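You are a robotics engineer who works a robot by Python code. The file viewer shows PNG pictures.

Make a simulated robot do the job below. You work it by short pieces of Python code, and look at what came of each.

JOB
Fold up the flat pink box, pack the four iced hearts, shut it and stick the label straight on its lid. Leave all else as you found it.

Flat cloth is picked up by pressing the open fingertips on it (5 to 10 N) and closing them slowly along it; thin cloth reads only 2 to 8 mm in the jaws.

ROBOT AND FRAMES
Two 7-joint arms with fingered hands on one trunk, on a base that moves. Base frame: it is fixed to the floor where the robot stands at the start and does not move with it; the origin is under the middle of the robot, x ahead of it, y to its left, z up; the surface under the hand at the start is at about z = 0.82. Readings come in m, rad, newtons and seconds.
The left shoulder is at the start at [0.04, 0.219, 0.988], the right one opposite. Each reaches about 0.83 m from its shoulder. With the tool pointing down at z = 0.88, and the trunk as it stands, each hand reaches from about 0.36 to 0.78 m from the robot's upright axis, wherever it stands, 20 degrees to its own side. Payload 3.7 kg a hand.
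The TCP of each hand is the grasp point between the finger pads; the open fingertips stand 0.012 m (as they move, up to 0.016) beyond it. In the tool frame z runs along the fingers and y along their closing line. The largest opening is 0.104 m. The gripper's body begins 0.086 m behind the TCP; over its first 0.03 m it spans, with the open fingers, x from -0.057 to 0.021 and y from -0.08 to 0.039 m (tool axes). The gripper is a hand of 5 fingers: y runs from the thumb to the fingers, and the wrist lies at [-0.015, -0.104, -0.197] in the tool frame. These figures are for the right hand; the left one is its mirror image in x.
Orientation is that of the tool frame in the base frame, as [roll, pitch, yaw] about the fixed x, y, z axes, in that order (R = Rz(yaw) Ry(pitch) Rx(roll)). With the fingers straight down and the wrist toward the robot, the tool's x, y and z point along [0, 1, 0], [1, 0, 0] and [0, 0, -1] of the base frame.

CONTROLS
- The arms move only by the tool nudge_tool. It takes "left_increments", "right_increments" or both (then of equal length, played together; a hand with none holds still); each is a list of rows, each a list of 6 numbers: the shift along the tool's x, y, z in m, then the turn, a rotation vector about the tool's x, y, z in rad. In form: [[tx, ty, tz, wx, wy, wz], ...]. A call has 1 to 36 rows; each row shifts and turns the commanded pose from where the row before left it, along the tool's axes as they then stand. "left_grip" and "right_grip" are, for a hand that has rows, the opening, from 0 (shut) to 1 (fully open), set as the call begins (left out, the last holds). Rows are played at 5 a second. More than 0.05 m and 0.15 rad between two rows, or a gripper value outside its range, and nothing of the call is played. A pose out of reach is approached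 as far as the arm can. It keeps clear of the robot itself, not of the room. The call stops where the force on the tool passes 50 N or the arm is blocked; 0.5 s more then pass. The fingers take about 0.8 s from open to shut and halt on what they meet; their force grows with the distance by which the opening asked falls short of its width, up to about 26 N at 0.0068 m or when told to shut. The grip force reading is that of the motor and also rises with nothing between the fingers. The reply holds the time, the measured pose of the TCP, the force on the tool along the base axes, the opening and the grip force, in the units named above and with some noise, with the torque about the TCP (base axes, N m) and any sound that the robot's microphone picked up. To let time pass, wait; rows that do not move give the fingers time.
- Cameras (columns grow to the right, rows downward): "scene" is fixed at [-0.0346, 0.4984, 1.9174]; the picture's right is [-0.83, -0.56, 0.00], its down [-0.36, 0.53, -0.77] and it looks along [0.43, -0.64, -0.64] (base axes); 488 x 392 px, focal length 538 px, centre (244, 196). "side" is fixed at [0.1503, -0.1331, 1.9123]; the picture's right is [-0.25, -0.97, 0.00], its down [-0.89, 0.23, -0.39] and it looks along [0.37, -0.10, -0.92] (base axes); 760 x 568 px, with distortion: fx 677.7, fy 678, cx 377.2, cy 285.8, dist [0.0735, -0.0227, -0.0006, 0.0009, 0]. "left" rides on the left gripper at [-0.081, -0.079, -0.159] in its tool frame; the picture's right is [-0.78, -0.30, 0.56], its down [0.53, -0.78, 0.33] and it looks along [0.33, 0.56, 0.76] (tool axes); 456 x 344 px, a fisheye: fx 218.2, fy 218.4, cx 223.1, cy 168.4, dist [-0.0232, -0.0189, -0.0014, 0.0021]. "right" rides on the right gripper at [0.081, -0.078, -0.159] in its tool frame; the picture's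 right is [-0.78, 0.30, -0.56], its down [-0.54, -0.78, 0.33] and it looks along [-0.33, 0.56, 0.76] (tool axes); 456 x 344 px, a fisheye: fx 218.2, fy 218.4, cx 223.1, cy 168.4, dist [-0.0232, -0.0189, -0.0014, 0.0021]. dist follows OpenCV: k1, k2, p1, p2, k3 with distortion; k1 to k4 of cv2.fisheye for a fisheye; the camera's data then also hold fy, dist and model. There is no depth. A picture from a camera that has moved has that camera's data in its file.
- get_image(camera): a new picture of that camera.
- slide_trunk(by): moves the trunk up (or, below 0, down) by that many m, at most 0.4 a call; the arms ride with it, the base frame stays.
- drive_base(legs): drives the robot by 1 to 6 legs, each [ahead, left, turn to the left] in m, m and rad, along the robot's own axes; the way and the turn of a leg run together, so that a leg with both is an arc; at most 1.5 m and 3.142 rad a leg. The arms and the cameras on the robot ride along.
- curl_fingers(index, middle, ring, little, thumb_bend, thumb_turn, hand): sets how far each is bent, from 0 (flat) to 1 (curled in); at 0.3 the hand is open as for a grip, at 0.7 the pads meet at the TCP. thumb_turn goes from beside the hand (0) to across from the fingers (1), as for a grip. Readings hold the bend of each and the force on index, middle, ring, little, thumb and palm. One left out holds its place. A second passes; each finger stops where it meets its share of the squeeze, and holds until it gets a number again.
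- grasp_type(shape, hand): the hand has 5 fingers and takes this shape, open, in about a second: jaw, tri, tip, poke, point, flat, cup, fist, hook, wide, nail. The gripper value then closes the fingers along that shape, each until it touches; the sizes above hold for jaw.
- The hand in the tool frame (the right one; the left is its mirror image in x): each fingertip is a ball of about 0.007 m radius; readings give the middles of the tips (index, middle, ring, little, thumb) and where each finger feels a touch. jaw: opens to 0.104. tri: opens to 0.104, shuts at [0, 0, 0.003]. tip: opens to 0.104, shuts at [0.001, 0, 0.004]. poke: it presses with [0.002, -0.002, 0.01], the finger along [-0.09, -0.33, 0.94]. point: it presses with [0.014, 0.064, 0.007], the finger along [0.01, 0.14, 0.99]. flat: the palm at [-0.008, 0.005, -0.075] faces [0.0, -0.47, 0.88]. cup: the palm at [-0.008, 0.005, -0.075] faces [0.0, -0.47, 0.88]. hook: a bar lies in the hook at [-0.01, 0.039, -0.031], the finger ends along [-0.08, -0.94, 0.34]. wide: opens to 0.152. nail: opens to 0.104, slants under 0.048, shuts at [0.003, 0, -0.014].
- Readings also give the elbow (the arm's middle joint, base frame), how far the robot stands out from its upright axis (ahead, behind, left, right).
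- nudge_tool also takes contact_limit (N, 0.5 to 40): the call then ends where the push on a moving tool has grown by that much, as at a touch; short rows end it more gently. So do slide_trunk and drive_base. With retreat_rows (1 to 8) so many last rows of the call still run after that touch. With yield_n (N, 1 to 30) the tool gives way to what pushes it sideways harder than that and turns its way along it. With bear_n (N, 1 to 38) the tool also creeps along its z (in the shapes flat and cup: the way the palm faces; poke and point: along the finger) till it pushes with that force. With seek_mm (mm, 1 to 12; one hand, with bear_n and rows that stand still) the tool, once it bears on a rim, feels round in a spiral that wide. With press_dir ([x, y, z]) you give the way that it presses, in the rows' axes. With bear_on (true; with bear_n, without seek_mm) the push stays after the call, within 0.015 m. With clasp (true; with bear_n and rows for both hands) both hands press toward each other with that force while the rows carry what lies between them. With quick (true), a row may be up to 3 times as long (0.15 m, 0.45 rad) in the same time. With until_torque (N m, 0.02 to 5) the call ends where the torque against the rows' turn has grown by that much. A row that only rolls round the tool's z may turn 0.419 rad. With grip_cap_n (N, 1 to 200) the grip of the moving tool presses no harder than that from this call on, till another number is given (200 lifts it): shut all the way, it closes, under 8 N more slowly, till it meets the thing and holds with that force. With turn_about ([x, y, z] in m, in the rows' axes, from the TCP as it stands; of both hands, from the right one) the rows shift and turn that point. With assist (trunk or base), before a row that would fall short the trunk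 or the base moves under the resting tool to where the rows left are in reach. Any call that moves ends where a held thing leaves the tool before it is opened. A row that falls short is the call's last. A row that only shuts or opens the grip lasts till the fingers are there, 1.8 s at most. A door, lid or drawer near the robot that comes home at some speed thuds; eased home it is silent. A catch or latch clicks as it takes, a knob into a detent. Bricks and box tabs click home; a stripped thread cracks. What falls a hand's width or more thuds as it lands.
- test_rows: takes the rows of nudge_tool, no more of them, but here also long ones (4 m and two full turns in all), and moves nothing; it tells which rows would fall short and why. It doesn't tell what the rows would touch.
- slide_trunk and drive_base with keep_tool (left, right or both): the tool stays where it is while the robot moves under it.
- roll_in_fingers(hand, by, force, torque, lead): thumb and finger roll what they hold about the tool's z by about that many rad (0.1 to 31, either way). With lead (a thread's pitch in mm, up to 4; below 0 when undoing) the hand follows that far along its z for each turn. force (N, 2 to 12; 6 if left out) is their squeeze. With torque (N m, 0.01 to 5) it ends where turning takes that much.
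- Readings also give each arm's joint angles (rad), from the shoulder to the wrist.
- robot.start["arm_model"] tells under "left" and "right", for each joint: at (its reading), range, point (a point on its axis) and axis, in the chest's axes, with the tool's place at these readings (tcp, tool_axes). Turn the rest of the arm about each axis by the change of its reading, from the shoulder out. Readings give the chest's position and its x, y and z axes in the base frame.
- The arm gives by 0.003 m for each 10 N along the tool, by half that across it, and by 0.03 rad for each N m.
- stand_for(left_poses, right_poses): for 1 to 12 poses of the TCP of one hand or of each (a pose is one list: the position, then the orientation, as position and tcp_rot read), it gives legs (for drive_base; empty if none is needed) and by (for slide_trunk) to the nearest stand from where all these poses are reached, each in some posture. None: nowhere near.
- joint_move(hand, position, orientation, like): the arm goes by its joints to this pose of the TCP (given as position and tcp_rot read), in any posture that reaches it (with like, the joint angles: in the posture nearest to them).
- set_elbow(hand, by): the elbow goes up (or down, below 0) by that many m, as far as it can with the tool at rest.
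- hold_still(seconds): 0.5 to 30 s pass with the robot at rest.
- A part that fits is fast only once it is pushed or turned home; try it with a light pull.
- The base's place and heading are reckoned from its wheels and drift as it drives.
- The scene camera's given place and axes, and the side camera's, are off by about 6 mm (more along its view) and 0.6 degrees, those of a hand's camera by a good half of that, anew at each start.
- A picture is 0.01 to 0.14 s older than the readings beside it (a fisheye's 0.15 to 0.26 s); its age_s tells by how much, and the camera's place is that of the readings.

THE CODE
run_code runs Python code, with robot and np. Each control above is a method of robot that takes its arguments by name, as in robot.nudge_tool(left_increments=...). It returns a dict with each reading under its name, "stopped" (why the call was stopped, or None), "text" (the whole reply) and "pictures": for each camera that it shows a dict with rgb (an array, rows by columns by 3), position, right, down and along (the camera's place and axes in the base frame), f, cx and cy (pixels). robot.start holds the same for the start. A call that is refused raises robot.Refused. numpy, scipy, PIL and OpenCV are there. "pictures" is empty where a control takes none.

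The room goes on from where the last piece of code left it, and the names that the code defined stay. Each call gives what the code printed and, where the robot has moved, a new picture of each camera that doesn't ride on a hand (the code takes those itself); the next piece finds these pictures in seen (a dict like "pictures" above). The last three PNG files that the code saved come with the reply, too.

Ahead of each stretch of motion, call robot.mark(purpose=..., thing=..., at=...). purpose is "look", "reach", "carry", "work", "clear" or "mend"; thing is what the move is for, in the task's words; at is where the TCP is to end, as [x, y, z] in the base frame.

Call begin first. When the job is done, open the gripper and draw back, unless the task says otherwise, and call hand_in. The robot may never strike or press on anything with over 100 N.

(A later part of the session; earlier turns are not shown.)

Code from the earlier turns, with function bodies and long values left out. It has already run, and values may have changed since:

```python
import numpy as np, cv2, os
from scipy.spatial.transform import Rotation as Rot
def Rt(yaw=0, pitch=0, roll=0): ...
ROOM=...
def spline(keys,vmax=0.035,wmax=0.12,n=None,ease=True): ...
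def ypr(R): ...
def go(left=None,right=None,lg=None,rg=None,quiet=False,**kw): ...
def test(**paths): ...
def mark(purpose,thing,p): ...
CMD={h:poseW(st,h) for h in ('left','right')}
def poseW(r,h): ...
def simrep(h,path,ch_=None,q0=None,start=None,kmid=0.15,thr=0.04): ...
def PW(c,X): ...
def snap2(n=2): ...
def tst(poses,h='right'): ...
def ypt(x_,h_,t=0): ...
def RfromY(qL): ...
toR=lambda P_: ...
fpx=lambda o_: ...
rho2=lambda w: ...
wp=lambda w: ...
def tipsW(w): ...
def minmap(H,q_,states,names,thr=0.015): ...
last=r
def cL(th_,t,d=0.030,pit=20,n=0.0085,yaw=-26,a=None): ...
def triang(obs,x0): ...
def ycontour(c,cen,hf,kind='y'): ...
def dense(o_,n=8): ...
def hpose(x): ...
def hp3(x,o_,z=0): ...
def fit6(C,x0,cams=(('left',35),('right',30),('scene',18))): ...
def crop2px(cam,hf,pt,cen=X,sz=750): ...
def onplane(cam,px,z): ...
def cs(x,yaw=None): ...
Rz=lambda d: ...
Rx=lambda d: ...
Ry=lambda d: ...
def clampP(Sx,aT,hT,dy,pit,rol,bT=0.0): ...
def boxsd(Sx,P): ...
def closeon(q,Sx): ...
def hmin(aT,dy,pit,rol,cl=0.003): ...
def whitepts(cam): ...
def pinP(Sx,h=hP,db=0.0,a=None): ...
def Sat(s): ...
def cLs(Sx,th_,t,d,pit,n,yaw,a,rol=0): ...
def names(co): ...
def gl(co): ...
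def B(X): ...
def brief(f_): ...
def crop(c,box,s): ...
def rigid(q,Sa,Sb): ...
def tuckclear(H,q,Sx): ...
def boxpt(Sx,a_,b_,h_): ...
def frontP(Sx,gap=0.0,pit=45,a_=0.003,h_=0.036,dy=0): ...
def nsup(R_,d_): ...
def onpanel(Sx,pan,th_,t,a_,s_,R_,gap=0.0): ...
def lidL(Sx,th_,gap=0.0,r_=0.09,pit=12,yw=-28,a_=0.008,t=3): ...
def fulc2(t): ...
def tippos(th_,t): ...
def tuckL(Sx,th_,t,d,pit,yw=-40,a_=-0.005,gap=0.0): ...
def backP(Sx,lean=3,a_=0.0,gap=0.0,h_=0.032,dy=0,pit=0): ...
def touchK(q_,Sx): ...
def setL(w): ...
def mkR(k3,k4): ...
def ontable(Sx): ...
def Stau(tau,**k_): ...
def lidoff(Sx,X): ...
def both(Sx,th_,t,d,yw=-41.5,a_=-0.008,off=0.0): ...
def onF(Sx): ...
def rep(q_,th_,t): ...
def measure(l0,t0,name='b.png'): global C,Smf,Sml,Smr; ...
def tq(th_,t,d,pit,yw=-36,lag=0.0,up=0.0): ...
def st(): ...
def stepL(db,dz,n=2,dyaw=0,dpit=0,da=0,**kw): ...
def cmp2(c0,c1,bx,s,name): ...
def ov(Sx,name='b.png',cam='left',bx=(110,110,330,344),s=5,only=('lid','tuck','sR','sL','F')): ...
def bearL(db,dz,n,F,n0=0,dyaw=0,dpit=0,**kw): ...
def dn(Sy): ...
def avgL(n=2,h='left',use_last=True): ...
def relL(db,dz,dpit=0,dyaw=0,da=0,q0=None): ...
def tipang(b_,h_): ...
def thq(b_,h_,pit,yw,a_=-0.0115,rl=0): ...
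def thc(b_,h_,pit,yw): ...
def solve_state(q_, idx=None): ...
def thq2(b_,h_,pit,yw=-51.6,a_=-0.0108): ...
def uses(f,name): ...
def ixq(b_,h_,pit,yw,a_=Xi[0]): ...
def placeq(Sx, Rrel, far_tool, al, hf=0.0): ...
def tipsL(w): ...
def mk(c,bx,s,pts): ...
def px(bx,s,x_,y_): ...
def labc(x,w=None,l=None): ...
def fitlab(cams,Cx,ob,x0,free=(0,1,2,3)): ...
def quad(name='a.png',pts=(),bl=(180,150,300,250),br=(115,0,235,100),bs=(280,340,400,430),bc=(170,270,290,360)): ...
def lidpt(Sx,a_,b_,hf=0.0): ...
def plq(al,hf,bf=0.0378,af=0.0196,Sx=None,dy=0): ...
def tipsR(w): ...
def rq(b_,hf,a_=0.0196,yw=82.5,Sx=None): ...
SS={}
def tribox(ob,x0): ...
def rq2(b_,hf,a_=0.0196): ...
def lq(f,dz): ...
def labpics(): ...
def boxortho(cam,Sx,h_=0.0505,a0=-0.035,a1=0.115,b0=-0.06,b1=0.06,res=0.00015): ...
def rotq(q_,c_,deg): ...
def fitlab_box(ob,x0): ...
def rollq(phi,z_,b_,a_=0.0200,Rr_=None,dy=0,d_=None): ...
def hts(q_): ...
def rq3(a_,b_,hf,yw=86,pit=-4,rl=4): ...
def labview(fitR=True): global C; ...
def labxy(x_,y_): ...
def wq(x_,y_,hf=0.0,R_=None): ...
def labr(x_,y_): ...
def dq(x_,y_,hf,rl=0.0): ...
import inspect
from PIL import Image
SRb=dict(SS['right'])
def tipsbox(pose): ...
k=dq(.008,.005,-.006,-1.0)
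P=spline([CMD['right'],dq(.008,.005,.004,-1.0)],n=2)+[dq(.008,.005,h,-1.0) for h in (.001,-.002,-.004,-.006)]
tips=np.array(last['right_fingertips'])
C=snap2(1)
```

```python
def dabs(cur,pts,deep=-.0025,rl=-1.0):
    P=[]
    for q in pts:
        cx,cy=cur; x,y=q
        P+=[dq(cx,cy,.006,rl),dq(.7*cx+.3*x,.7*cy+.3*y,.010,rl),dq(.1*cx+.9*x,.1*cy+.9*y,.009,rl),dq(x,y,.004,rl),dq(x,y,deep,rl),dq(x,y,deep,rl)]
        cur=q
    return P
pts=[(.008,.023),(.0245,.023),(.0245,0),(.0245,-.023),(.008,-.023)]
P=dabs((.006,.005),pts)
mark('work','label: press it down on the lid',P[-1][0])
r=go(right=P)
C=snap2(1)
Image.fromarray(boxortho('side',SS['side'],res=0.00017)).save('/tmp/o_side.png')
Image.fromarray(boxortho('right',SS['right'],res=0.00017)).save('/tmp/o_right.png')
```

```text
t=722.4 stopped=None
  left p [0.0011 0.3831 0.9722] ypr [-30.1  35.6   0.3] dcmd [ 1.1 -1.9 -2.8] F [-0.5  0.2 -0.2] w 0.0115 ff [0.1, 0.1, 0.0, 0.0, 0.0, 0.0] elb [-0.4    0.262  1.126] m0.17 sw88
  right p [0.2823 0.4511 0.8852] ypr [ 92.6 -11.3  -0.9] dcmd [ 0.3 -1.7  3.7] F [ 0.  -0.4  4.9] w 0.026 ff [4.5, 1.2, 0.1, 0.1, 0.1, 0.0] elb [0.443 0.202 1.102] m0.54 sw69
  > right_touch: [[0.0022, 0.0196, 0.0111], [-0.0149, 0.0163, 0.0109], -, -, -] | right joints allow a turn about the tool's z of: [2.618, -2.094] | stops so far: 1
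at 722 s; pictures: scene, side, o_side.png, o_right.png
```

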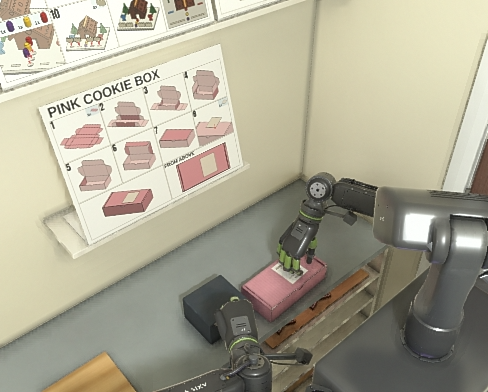

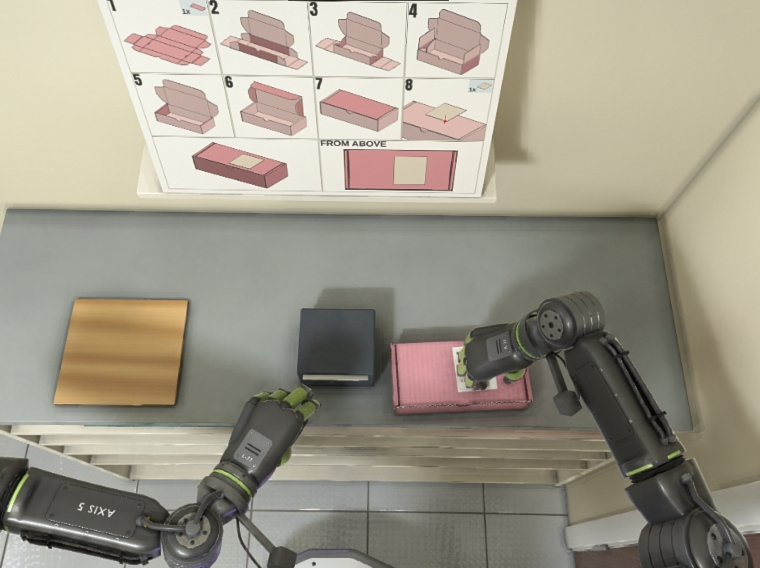

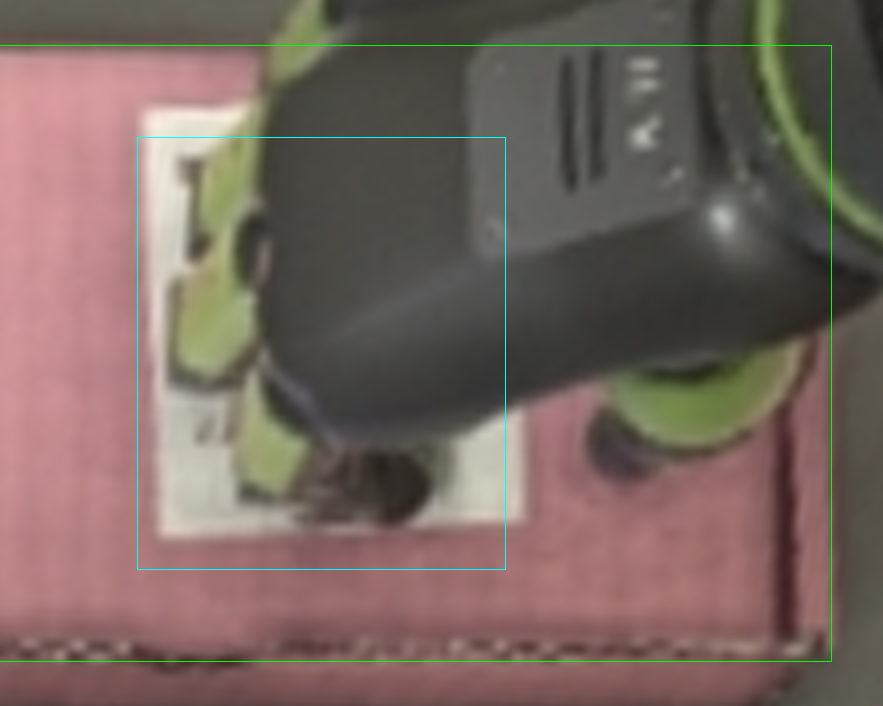

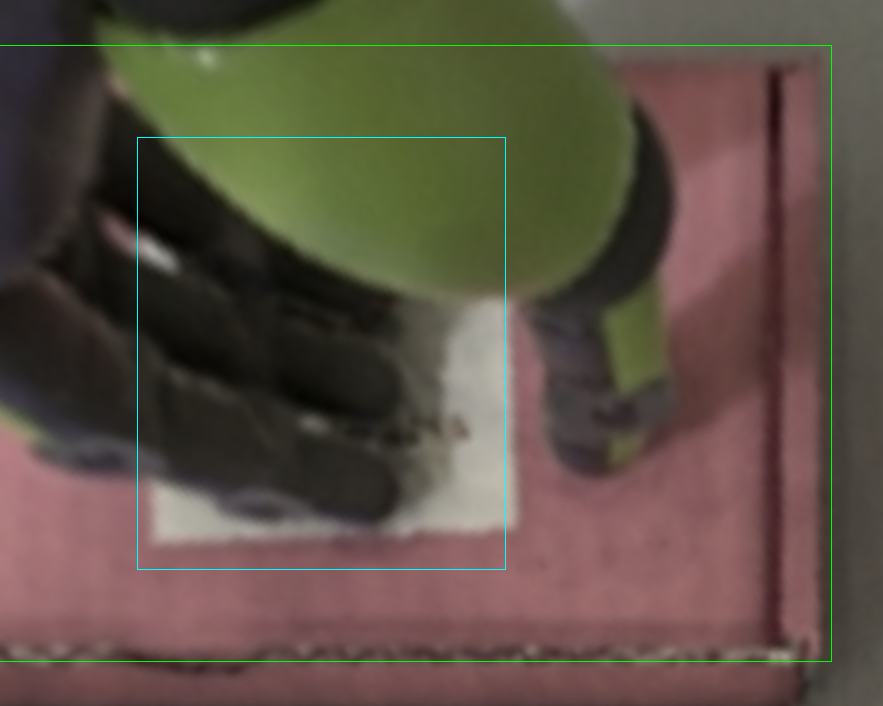

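```python
pts=[(-.008,-.023),(-.0245,-.023),(-.0245,0),(-.0245,.023),(-.008,.023),(-.008,0)]
P=dabs((.008,-.023),pts,deep=-.004,rl=-2.6)
mark('work','label: press it down on the lid',P[-1][0])
r=go(right=P)
C=snap2(1)
Image.fromarray(boxortho('side',SS['side'],res=0.00017)).save('/tmp/o_side.png')
Image.fromarray(boxortho('right',SS['right'],res=0.00017)).save('/tmp/o_right.png')
```

```text
t=730.0 stopped=None
  left p [0.0009 0.3835 0.9719] ypr [-30.1  35.6   0.3] dcmd [ 0.9 -1.5 -3.1] F [-0.8  0.3  0.3] w 0.0115 ff [0.0, 0.1, 0.1, 0.0, 0.0, 0.0] elb [-0.398  0.264  1.13 ] m0.17 sw88
  right p [0.2645 0.4742 0.8851] ypr [ 92.7 -11.3  -2.6] dcmd [ 0.5 -0.6  4.3] F [ 0.4 -1.9  9.3] w 0.0266 ff [5.6, 2.5, 0.7, 0.0, 0.0, 0.0] elb [0.419 0.226 1.097] m0.50 sw67
  > right_touch: [[0.002, 0.0197, 0.0106], [-0.0149, 0.0148, 0.0112], [-0.0306, 0.019, 0.0079], -, -] | right joints allow a turn about the tool's z of: [2.618, -1.92] | stops so far: 1
at 730 s; pictures: scene, side, o_side.png, o_right.png
```

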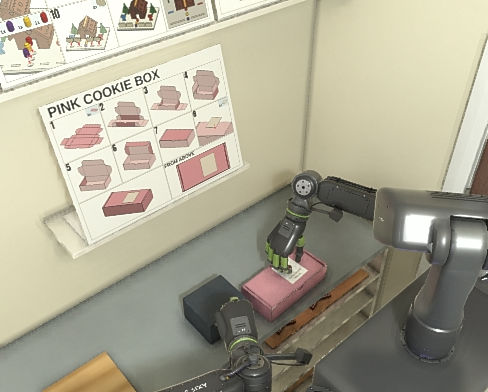

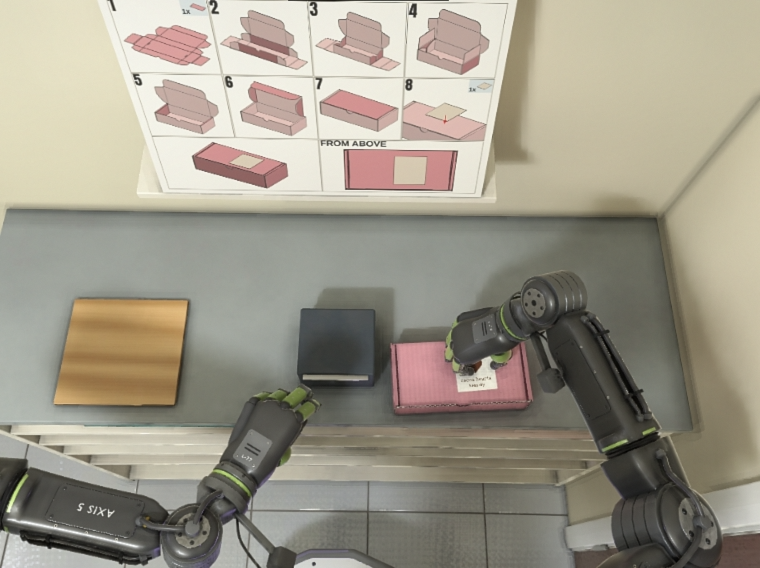

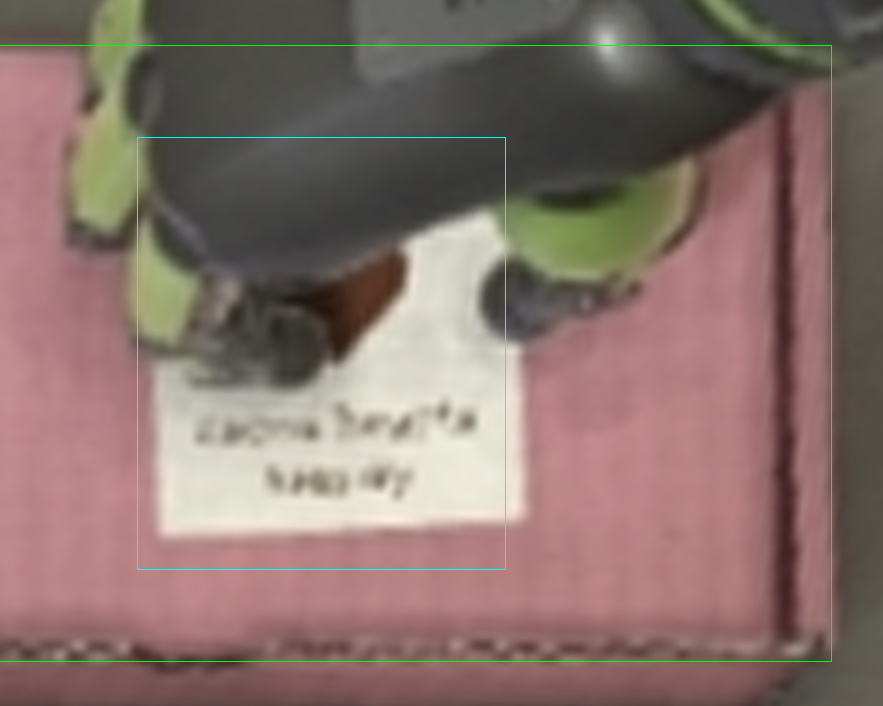

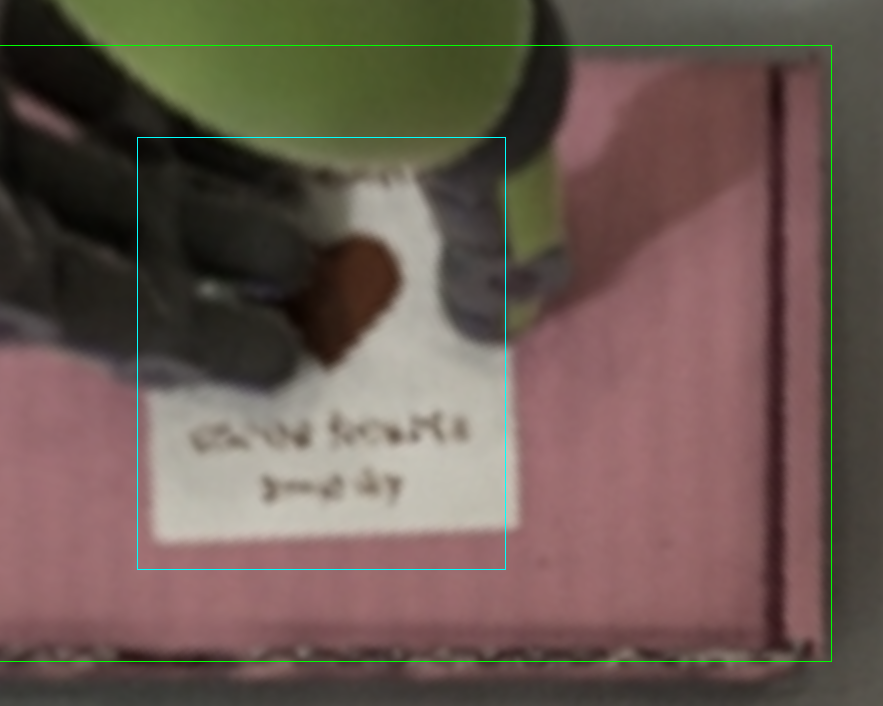

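```python
Pd=dabs((-.008,0),[(.008,.029),(.0245,.029)],deep=-.004,rl=-2.6)+[dq(.0245,.029,.006,-2.6),dq(.0245,.029,.016,-2.6)]
k0=Pd[-1]
k1=(k0[0]+[0.008,-0.02,0.045],Rt(88,-8,-1))
k2=(np.array([0.33,0.37,1.00]),Rt(65,0,0))
Pw=spline([k0,k1,k2],vmax=0.03,wmax=0.1)
print(len(Pd),len(Pw))
print(tst(Pd[::3]+Pw,'right'))
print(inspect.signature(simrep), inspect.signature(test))
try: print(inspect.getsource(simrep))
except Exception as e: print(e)
print(CMD['left'][0],ypr(CMD['left'][1]))
```

```text
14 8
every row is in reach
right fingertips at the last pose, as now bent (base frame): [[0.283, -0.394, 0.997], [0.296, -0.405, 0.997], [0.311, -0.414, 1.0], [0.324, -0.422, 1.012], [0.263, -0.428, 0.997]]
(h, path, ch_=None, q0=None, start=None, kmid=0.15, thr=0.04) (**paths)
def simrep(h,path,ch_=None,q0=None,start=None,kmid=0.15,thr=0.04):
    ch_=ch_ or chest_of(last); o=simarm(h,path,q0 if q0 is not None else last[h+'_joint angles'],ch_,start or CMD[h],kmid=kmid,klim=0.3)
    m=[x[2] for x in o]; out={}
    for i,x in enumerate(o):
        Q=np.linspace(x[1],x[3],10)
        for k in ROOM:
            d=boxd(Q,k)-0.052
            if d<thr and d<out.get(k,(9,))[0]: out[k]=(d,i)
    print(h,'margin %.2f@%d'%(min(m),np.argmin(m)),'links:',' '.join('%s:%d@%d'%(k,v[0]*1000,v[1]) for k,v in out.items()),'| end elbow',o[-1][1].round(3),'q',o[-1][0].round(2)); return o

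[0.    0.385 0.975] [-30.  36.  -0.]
at 730 s; pictures: scene, side
```

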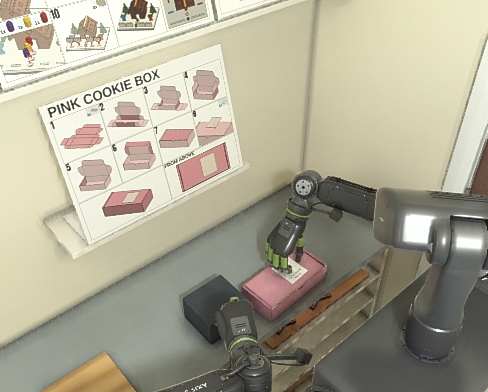

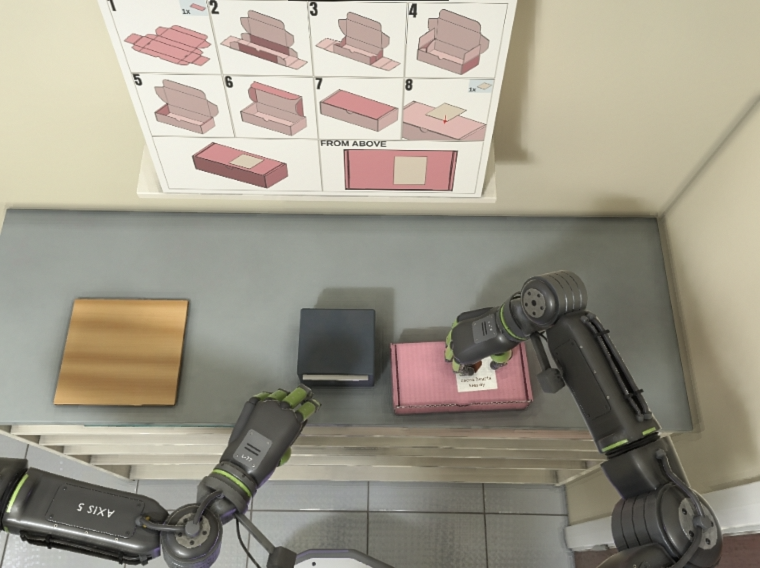

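```python
print(ROOM)
for k2 in [(np.array([0.33,0.37,1.00]),Rt(65,0,0)),(np.array([0.28,0.37,1.00]),Rt(75,0,0)),(np.array([0.25,0.37,1.0]),Rt(70,5,0)),(np.array([0.22,0.37,1.0]),Rt(75,5,0))]:
    Pw=spline([k0,k1,k2],vmax=0.03,wmax=0.1)
    o=simrep('right',Pd+Pw,thr=0.2)
    print(np.round([x[1] for x in o[-9::2]],3))
```

```text
{'counter': ([np.float64(-0.5609999999999999), np.float64(0.393), np.float64(0.0)], [np.float64(0.609), np.float64(0.796), np.float64(0.8195)]), 'wallR': ([np.float64(0.599), np.float64(-2.004), np.float64(0.0)], [np.float64(1.009), np.float64(1.996), np.float64(2.5)]), 'wallB': ([np.float64(-1.991), np.float64(0.771), np.float64(0.0)], [np.float64(2.009), np.float64(0.996), np.float64(2.5)]), 'ledge': ([-0.223, 0.632, 1.11], [0.26, 0.8, 1.6]), 'disp': ([np.float64(-0.020999999999999998), np.float64(0.454), np.float64(0.8)], [np.float64(0.09649999999999999), np.float64(0.5619999999999999), np.float64(0.894)]), 'label': ([np.float64(0.005999999999999999), np.float64(0.419), np.float64(0.893)], [np.float64(0.071), np.float64(0.496), np.float64(0.897)]), 'board': ([np.float64(-0.416), np.float64(0.421), np.float64(0.8)], [np.float64(-0.221), np.float64(0.606), np.float64(0.832)]), 'frame': ([np.float64(0.581), np.float64(0.224), np.float64(0.0)], [np.float64(0.609), np.float64(0.306), np.float64(2.1)]), 'floor': ([np.float64(-1.991), np.float64(-2.004), np.float64(-0.1)], [np.float64(2.009), np.float64(1.996), np.float64(0.0)])}
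right margin 0.19@15 links: wallR:39@21 ledge:76@6 frame:61@21 wallB:184@11 | end elbow [0.507 0.067 1.12 ] q [ 0.29  1.18 -0.12  1.89  1.72 -1.39 -0.77]
[[0.364 0.244 1.068]
 [0.39  0.228 1.072]
 [0.43  0.191 1.076]
 [0.473 0.132 1.088]
 [0.507 0.067 1.12 ]]
right margin 0.19@15 links: wallR:55@20 ledge:76@6 frame:78@20 wallB:184@11 | end elbow [0.491 0.101 1.102] q [ 0.48  1.08 -0.29  1.92  1.69 -1.48 -0.78]
[[0.362 0.243 1.065]
 [0.374 0.238 1.07 ]
 [0.414 0.206 1.073]
 [0.457 0.155 1.08 ]
 [0.491 0.101 1.102]]
right margin 0.19@15 links: wallR:54@21 ledge:76@6 frame:84@20 wallB:184@11 | end elbow [0.492 0.092 1.097] q [ 0.41  1.08 -0.27  2.    1.68 -1.33 -0.68]
[[0.364 0.244 1.068]
 [0.391 0.227 1.072]
 [0.427 0.191 1.073]
 [0.462 0.141 1.077]
 [0.492 0.092 1.097]]
right margin 0.19@15 links: wallR:67@21 ledge:76@6 frame:89@19 wallB:184@11 | end elbow [0.48  0.115 1.087] q [ 0.51  1.01 -0.37  2.    1.66 -1.37 -0.67]
[[0.364 0.244 1.068]
 [0.393 0.225 1.072]
 [0.428 0.19  1.073]
 [0.457 0.149 1.075]
 [0.48  0.115 1.087]]
at 730 s; pictures: none, as the robot has not moved
```

```python
for kmid in (0.0,0.03):
  for k2 in [(np.array([0.22,0.37,1.0]),Rt(75,5,0)),(np.array([0.20,0.38,1.0]),Rt(80,0,0)),(np.array([0.30,0.43,1.02]),Rt(80,0,0)),(np.array([0.38,0.46,1.0]),Rt(70,0,0)),(np.array([0.35,0.41,1.0]),Rt(55,0,0)),(np.array([0.36,0.41,1.0]),Rt(35,0,0))]:
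    Pw=spline([k0,k1,k2],vmax=0.03,wmax=0.1)
    print(k2[0],ypr(k2[1]).round(0),end=' ')
    o=simrep('right',Pd+Pw,thr=0.12,kmid=kmid)
print(C['side'].keys() if isinstance(C['side'],dict) else '')
print(np.round(PW(C['side'],np.array([[.22,.37,1.0],[.2,.38,1.0],[.3,.43,1.02],[.38,.46,1.0],[.35,.41,1.0],[.233,.468,.87]])),0))
```

```text
[0.22 0.37 1.  ] [75.  5. -0.] right margin 0.43@14 links: ledge:76@6 frame:66@19 wallR:44@21 | end elbow [0.502 0.113 1.14 ] q [ 0.72  1.17 -0.69  2.    1.78 -1.17 -0.7 ]
[0.2  0.38 1.  ] [80.  0. -0.] right margin 0.43@14 links: ledge:76@6 frame:69@19 wallR:66@21 | end elbow [0.481 0.152 1.126] q [ 0.84  1.03 -0.76  1.96  1.69 -1.32 -0.66]
[0.3  0.43 1.02] [80.  0. -0.] right margin 0.44@15 links: ledge:76@6 frame:59@19 wallR:60@19 | end elbow [0.486 0.154 1.143] q [ 0.93  1.06 -0.71  1.6   1.82 -1.5  -0.98]
[0.38 0.46 1.  ] [70.  0. -0.] right margin 0.43@15 links: ledge:76@6 frame:41@20 wallR:57@20 | end elbow [0.489 0.149 1.146] q [ 0.92  1.08 -0.7   1.34  1.8  -1.48 -1.1 ]
[0.35 0.41 1.  ] [55.  0. -0.] right margin 0.43@15 links: ledge:76@6 frame:44@22 wallR:26@22 | end elbow [0.52  0.08  1.176] q [ 0.7   1.34 -0.66  1.77  1.81 -1.14 -0.7 ]
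[0.36 0.41 1.  ] [35.  0. -0.] right margin 0.43@15 links: ledge:76@6 frame:49@23 wallR:19@26 | end elbow [0.527 0.055 1.2  ] q [ 0.65  1.45 -0.69  1.9   1.63 -0.94 -0.26]
[0.22 0.37 1.  ] [75.  5. -0.] right margin 0.23@15 links: ledge:76@6 frame:92@19 wallR:79@21 | end elbow [0.467 0.117 1.067] q [ 0.47  0.94 -0.27  2.    1.61 -1.45 -0.67]
[0.2  0.38 1.  ] [80.  0. -0.] right margin 0.23@15 links: ledge:76@6 frame:95@19 wallR:98@21 | end elbow [0.448 0.155 1.068] q [ 0.63  0.85 -0.42  1.96  1.55 -1.56 -0.65]
[0.3  0.43 1.02] [80.  0. -0.] right margin 0.24@15 links: ledge:76@6 frame:79@19 wallR:88@19 | end elbow [0.458 0.166 1.094] q [ 0.75  0.89 -0.35  1.6   1.63 -1.7  -0.95]
[0.38 0.46 1.  ] [70.  0. -0.] right margin 0.23@15 links: ledge:76@6 frame:55@20 wallR:63@20 | end elbow [0.463 0.162 1.099] q [ 0.75  0.92 -0.3   1.34  1.56 -1.68 -1.08]
[0.35 0.41 1.  ] [55.  0. -0.] right margin 0.23@15 links: ledge:76@6 frame:58@22 wallR:54@22 | end elbow [0.493 0.09  1.098] q [ 0.4   1.08 -0.13  1.77  1.57 -1.44 -0.67]
[0.36 0.41 1.  ] [35.  0. -0.] right margin 0.23@15 links: ledge:76@6 frame:62@25 wallR:39@26 | end elbow [0.508 0.06  1.119] q [ 0.24  1.19 -0.06  1.9   1.44 -1.24 -0.28]
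dict_keys(['position', 'right', 'down', 'along', 'f', 'cx', 'cy', 'fy', 'dist', 'model', 'age_s', 'rgb', 'raw', 'fixed_for'])
[[465. 416.]
 [449. 408.]
 [524. 370.]
 [577. 353.]
 [559. 388.]
 [460. 371.]]
at 730 s; pictures: none, as the robot has not moved
```

```python
mark('work','label: press it down on the lid',Pd[-3][0])
r=go(right=Pd[:-2])
print(last['right_finger forces'])
k2=(np.array([0.20,0.365,1.0]),Rt(80,0,0))
Pw=spline([k0,k1,k2],vmax=0.03,wmax=0.1)
kl=(np.array([-0.035,0.345,0.995]),Rt(-30,36,0))
Pl=spline([CMD['left'],kl],n=len(Pw))
print(tst(Pd[-2:]+Pw,'right')); print(tst(Pl,'left'))
simrep('left',Pl,thr=0.1,kmid=0.0);
C=snap2(1)
Image.fromarray(boxortho('side',SS['side'],res=0.00017)).save('/tmp/o_side.png')
Image.fromarray(boxortho('right',SS['right'],res=0.00017)).save('/tmp/o_right.png')
```

```text
t=732.9 stopped=None
  left p [0.0007 0.3835 0.9719] ypr [-30.1  35.6   0.3] dcmd [ 0.7 -1.5 -3.1] F [-0.  -0.6 -0.4] w 0.0115 ff [0.0, 0.1, 0.0, 0.1, 0.1, 0.0] elb [-0.398  0.264  1.13 ] m0.17 sw88
  right p [0.2923 0.5053 0.8874] ypr [ 92.7 -11.3  -2.6] dcmd [-1.6 -1.1  5.5] F [-0.9 -0.9  9.9] w 0.0261 ff [7.8, 2.0, 0.0, 0.0, 0.0, 0.0] elb [0.398 0.244 1.105] m0.46 sw65
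  > right_touch: [[0.0024, 0.0191, 0.0109], [-0.0114, 0.0157, 0.0108], -, -, -] | right joints allow a turn about the tool's z of: [2.793, -0.873] | stops so far: 1
[7.8, 2.0, 0.0, 0.0, 0.0, 0.0]
every row is in reach
right fingertips at the last pose, as now bent (base frame): [[0.306, -0.266, 0.995], [0.321, -0.273, 0.995], [0.338, -0.278, 0.997], [0.352, -0.282, 1.01], [0.295, -0.303, 0.996]]
left hand would fall short: row 8, 9 (row 8: joint 4 at its end (1 is at the shoulder); short by 0.003 m and 0.0 rad; the last pose is in reach with the trunk moved by -0.3 m; with assist the robot looks for a place from which the rows are in reach)
left fingertips at the last pose, as now bent (base frame): [[0.345, -0.069, 0.996], [0.356, -0.056, 0.996], [0.333, -0.009, 1.033], [0.337, 0.002, 1.038], [0.335, -0.047, 0.981]]
left margin -0.02@8 links:  | end elbow [-0.431  0.245  1.137] q [ 1.21  0.77 -1.93  2.53 -0.37 -1.31  1.61]
at 733 s; pictures: scene, side, o_side.png, o_right.png
```

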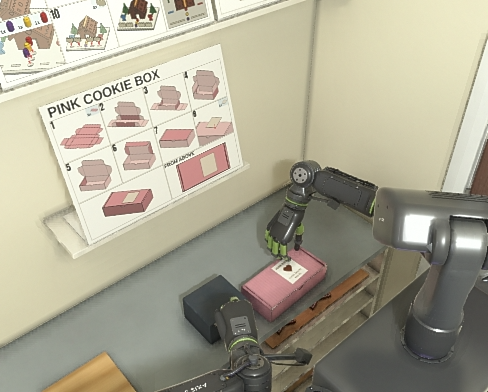

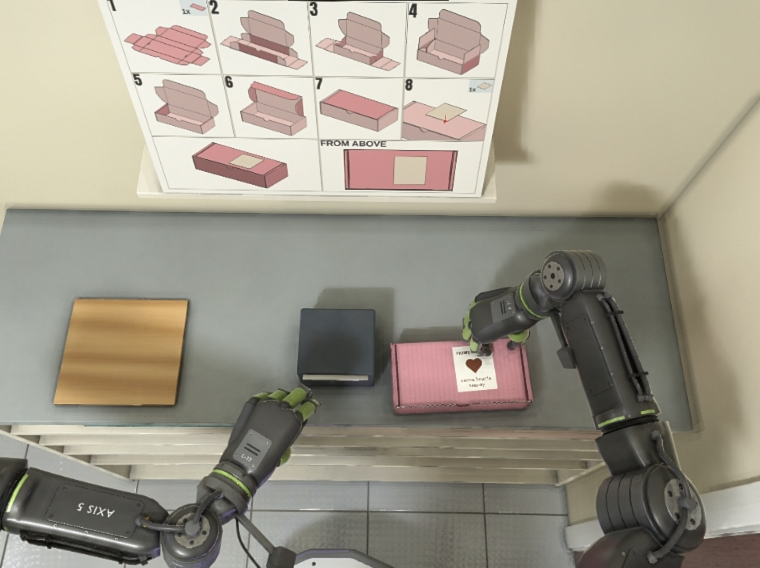

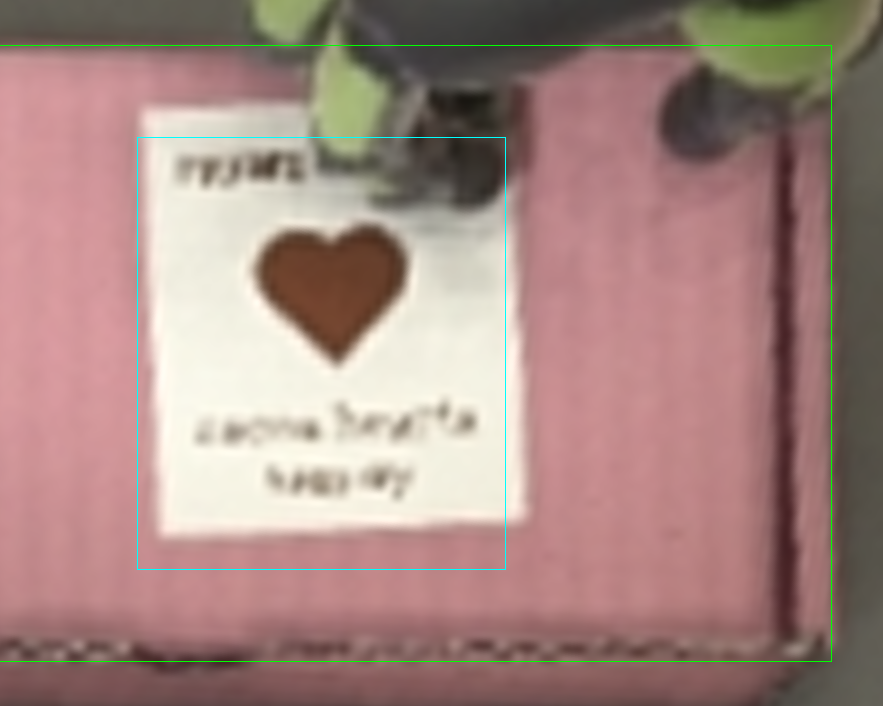

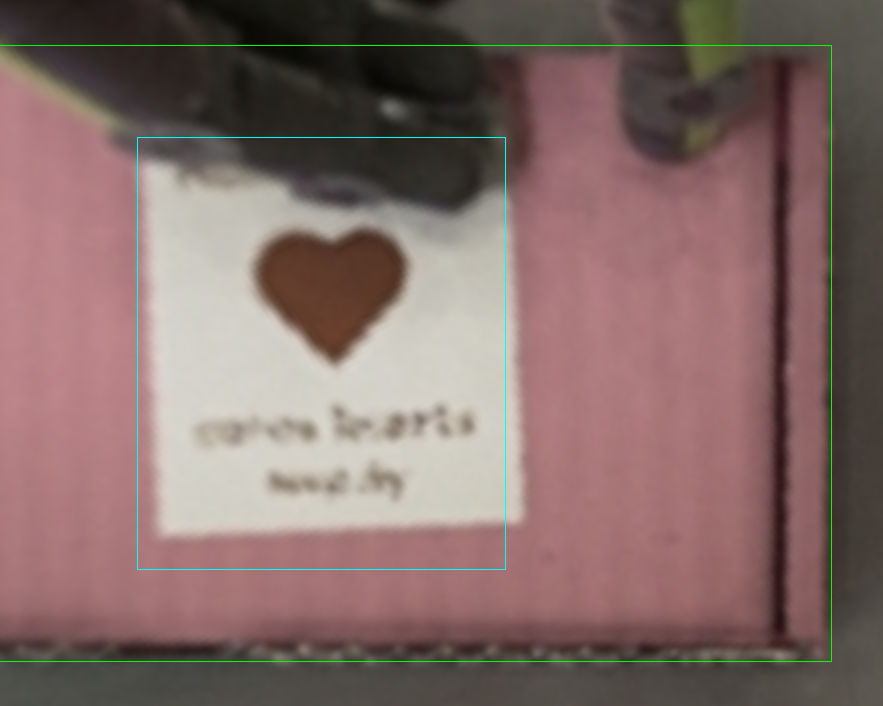

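```python
mark('clear','label',k2[0])
r=go(right=Pd[-2:])
kl=(np.array([-0.012,0.378,0.99]),Rt(-30,36,0))
Pl=spline([CMD['left'],kl],n=len(Pw))
t=tst(Pl,'left'); print(t)
if 'every row is in reach' in t:
    r=go(right=Pw,left=Pl,rg=1.0,lg=1.0)
else:
    r=go(right=Pw,left=[CMD['left']]*len(Pw),rg=1.0,lg=1.0)
C=snap2(3)
Image.fromarray(np.clip(C['right']['rgb'],0,255).astype(np.uint8)).resize((1368,1032),Image.LANCZOS).save('/tmp/r.png')
Image.fromarray(np.clip(C['scene']['rgb'],0,255).astype(np.uint8)[200:360,170:390]).resize((1320,960),Image.LANCZOS).save('/tmp/sc.png')
Image.fromarray(np.clip(C['side']['rgb'],0,255).astype(np.uint8)[290:450,340:580]).resize((1440,960),Image.LANCZOS).save('/tmp/si.png')
```

```text
t=733.8 stopped=None
  left p [0.0013 0.3835 0.9721] ypr [-30.1  35.6   0.3] dcmd [ 1.3 -1.5 -2.9] F [0.5 0.1 0.3] w 0.0115 ff [0.0, 0.1, 0.0, 0.0, 0.0, 0.1] elb [-0.398  0.264  1.13 ] m0.17 sw88
  right p [0.2948 0.5045 0.9016] ypr [ 92.6 -11.7  -2.8] dcmd [ 0.8 -1.3 -0.3] F [-0.2 -0.9 -0.6] w 0.0257 ff [0.0, 0.0, 0.0, 0.0, 0.0, 0.1] elb [0.404 0.246 1.112] m0.43 sw64
  > right joints allow a turn about the tool's z of: [2.793, -0.873] | stops so far: 1
every row is in reach
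left fingertips at the last pose, as now bent (base frame): [[0.371, -0.099, 0.991], [0.383, -0.087, 0.99], [0.359, -0.039, 1.027], [0.363, -0.028, 1.032], [0.361, -0.077, 0.976]]
t=736.2 stopped=None
  left p [-0.0112  0.3783  0.9862] ypr [-30.2  35.5   0.3] dcmd [ 0.8  0.3 -3.8] F [ 0.5  0.4 -0.5] w 0.0965 ff [0.0, 0.0, 0.1, 0.0, 0.0, 0.1] elb [-0.414  0.255  1.139] m0.11 sw89
  right p [0.2015 0.3661 0.999 ] ypr [79.7 -0.7 -0. ] dcmd [ 1.5  1.1 -1. ] F [ 0.1 -0.4  1. ] w 0.1521 ff [0.1, 0.1, 0.0, 0.0, 0.0, 0.0] elb [0.488 0.151 1.126] m0.48 sw70
  > left joints allow a turn about the tool's z of: [3.491, -1.396] | right joints allow a turn about the tool's z of: [2.967, -2.793] | stops so far: 1
at 739 s; pictures: scene, side, r.png, sc.png, si.png
```

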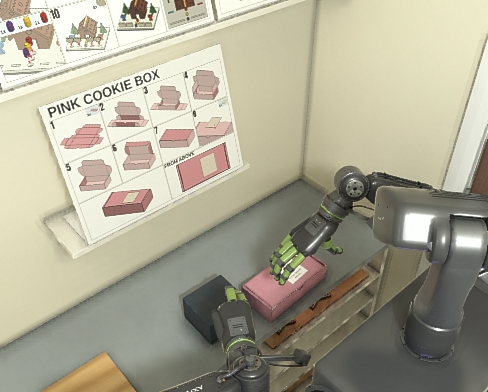

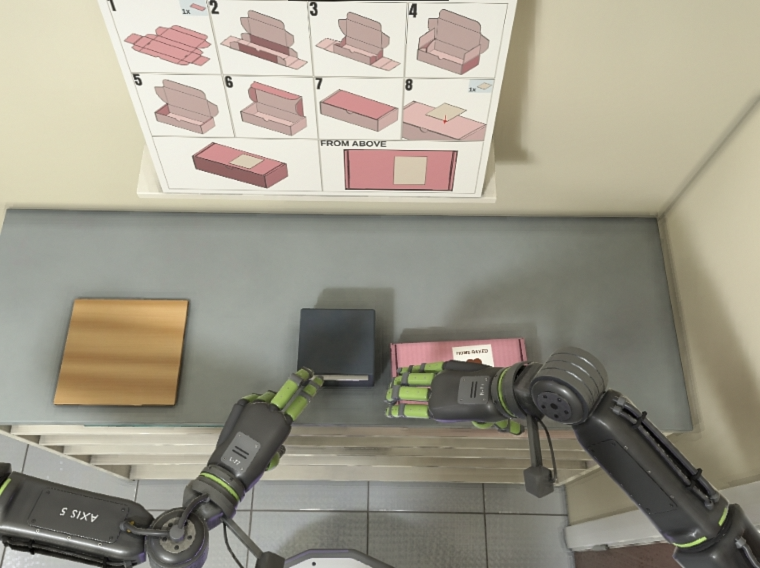

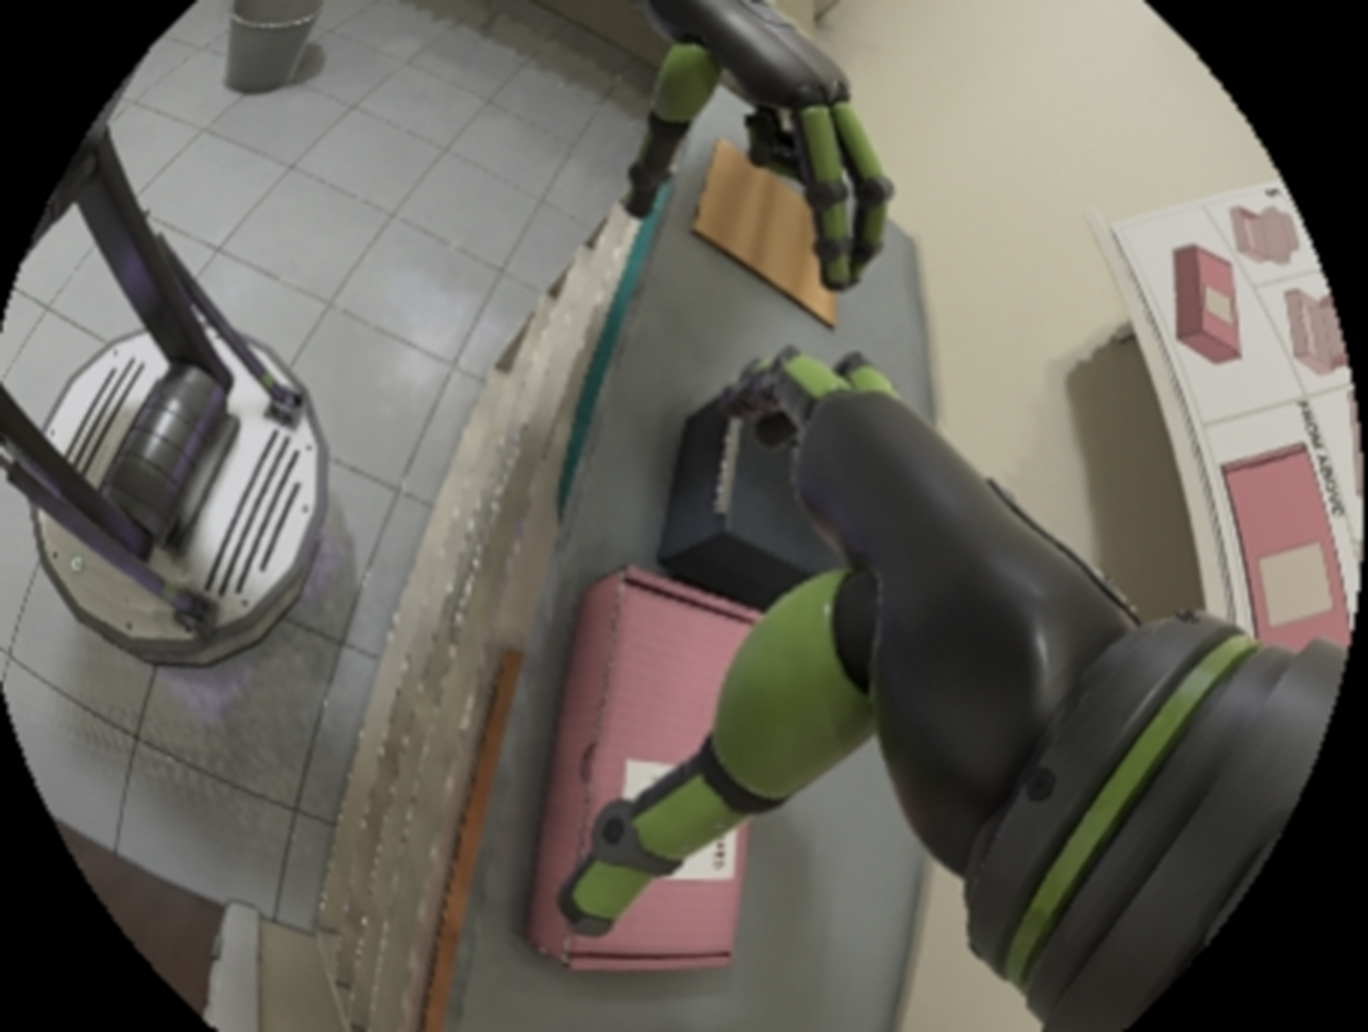

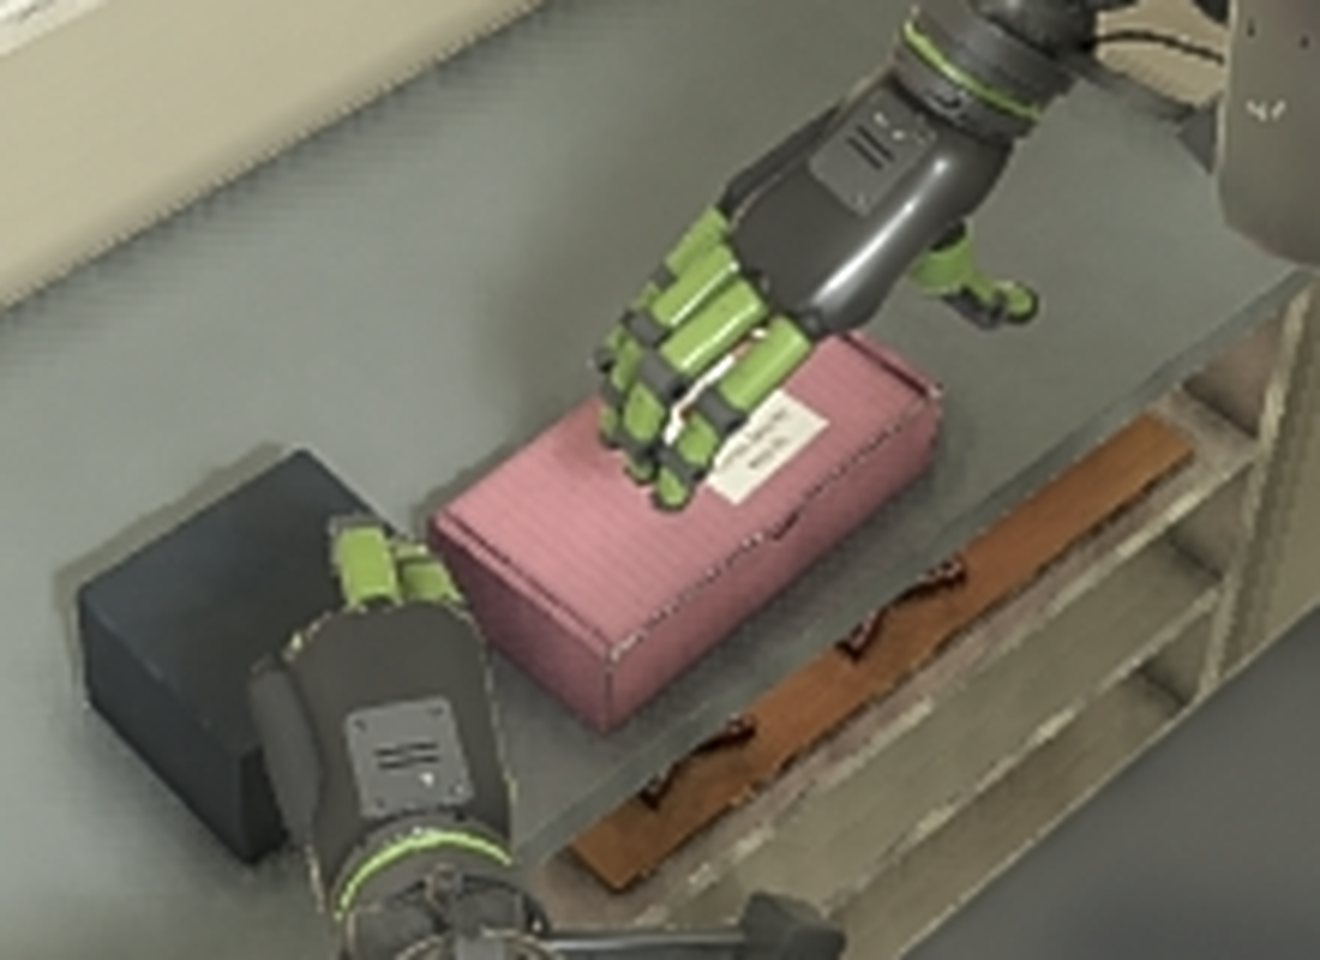

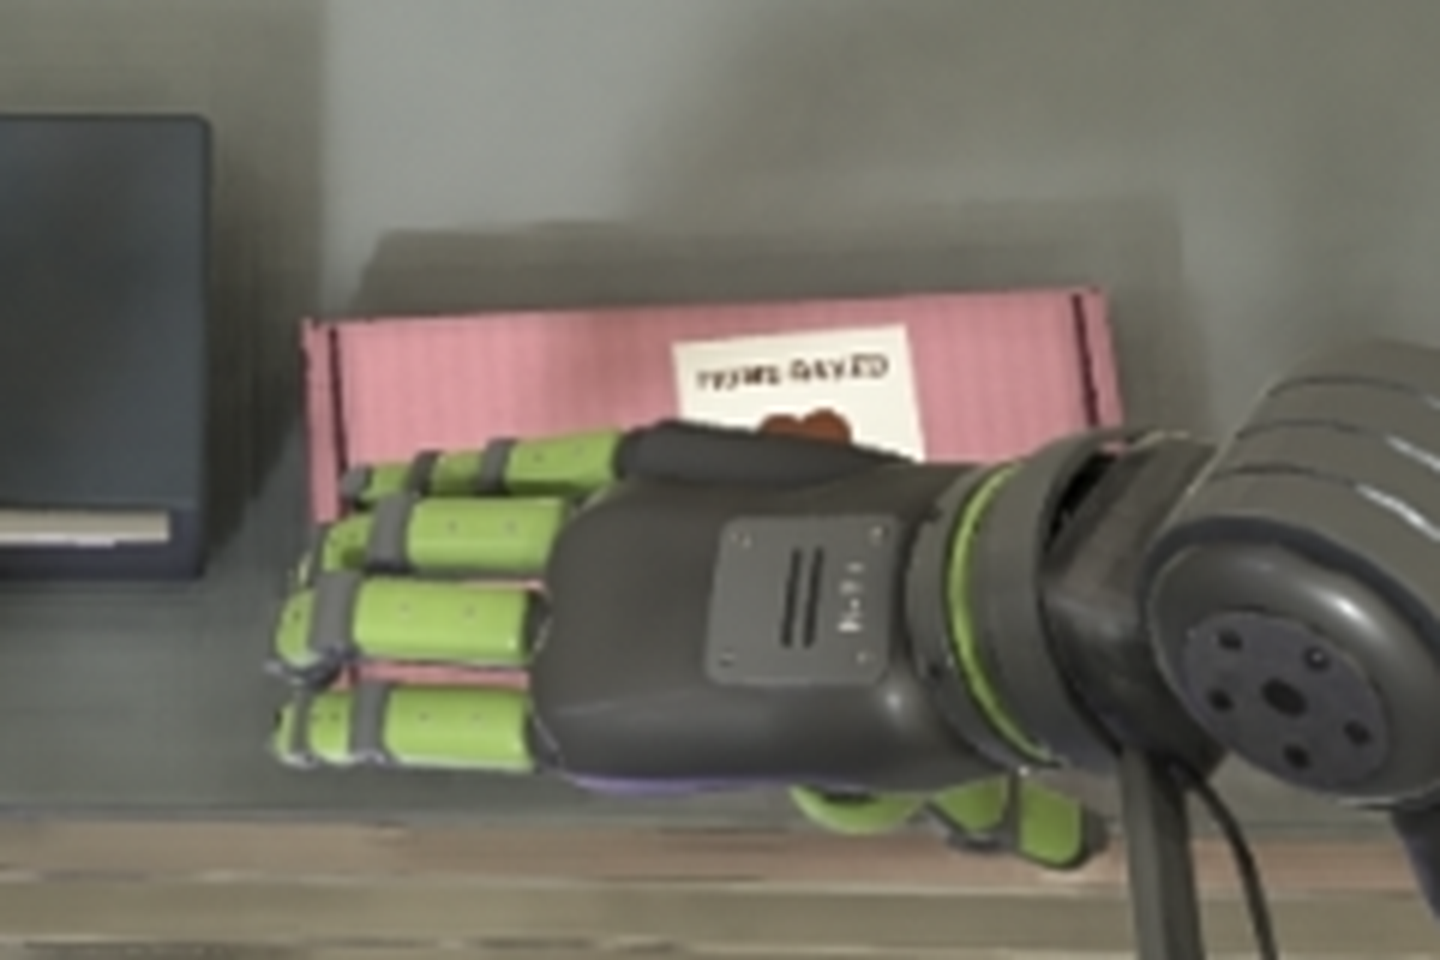

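```python
s0=robot.start['pictures']
print(s0.keys())
a=np.hstack([s0['side']['rgb'],np.clip(C['side']['raw'] if isinstance(C['side']['raw'],np.ndarray) else C['side']['rgb'],0,255).astype(np.uint8)])
Image.fromarray(a.astype(np.uint8)).save('/tmp/cmp_side.png')
b=np.hstack([s0['scene']['rgb'],np.clip(C['scene']['rgb'],0,255).astype(np.uint8)])
Image.fromarray(b.astype(np.uint8)).resize((1854,745),Image.LANCZOS).save('/tmp/cmp_scene.png')
Image.fromarray(np.clip(C['left']['rgb'],0,255).astype(np.uint8)).resize((1368,1032),Image.LANCZOS).save('/tmp/l.png')
```

```text
dict_keys(['scene', 'right', 'left', 'side'])
at 739 s; pictures: cmp_side.png, cmp_scene.png, l.png
```

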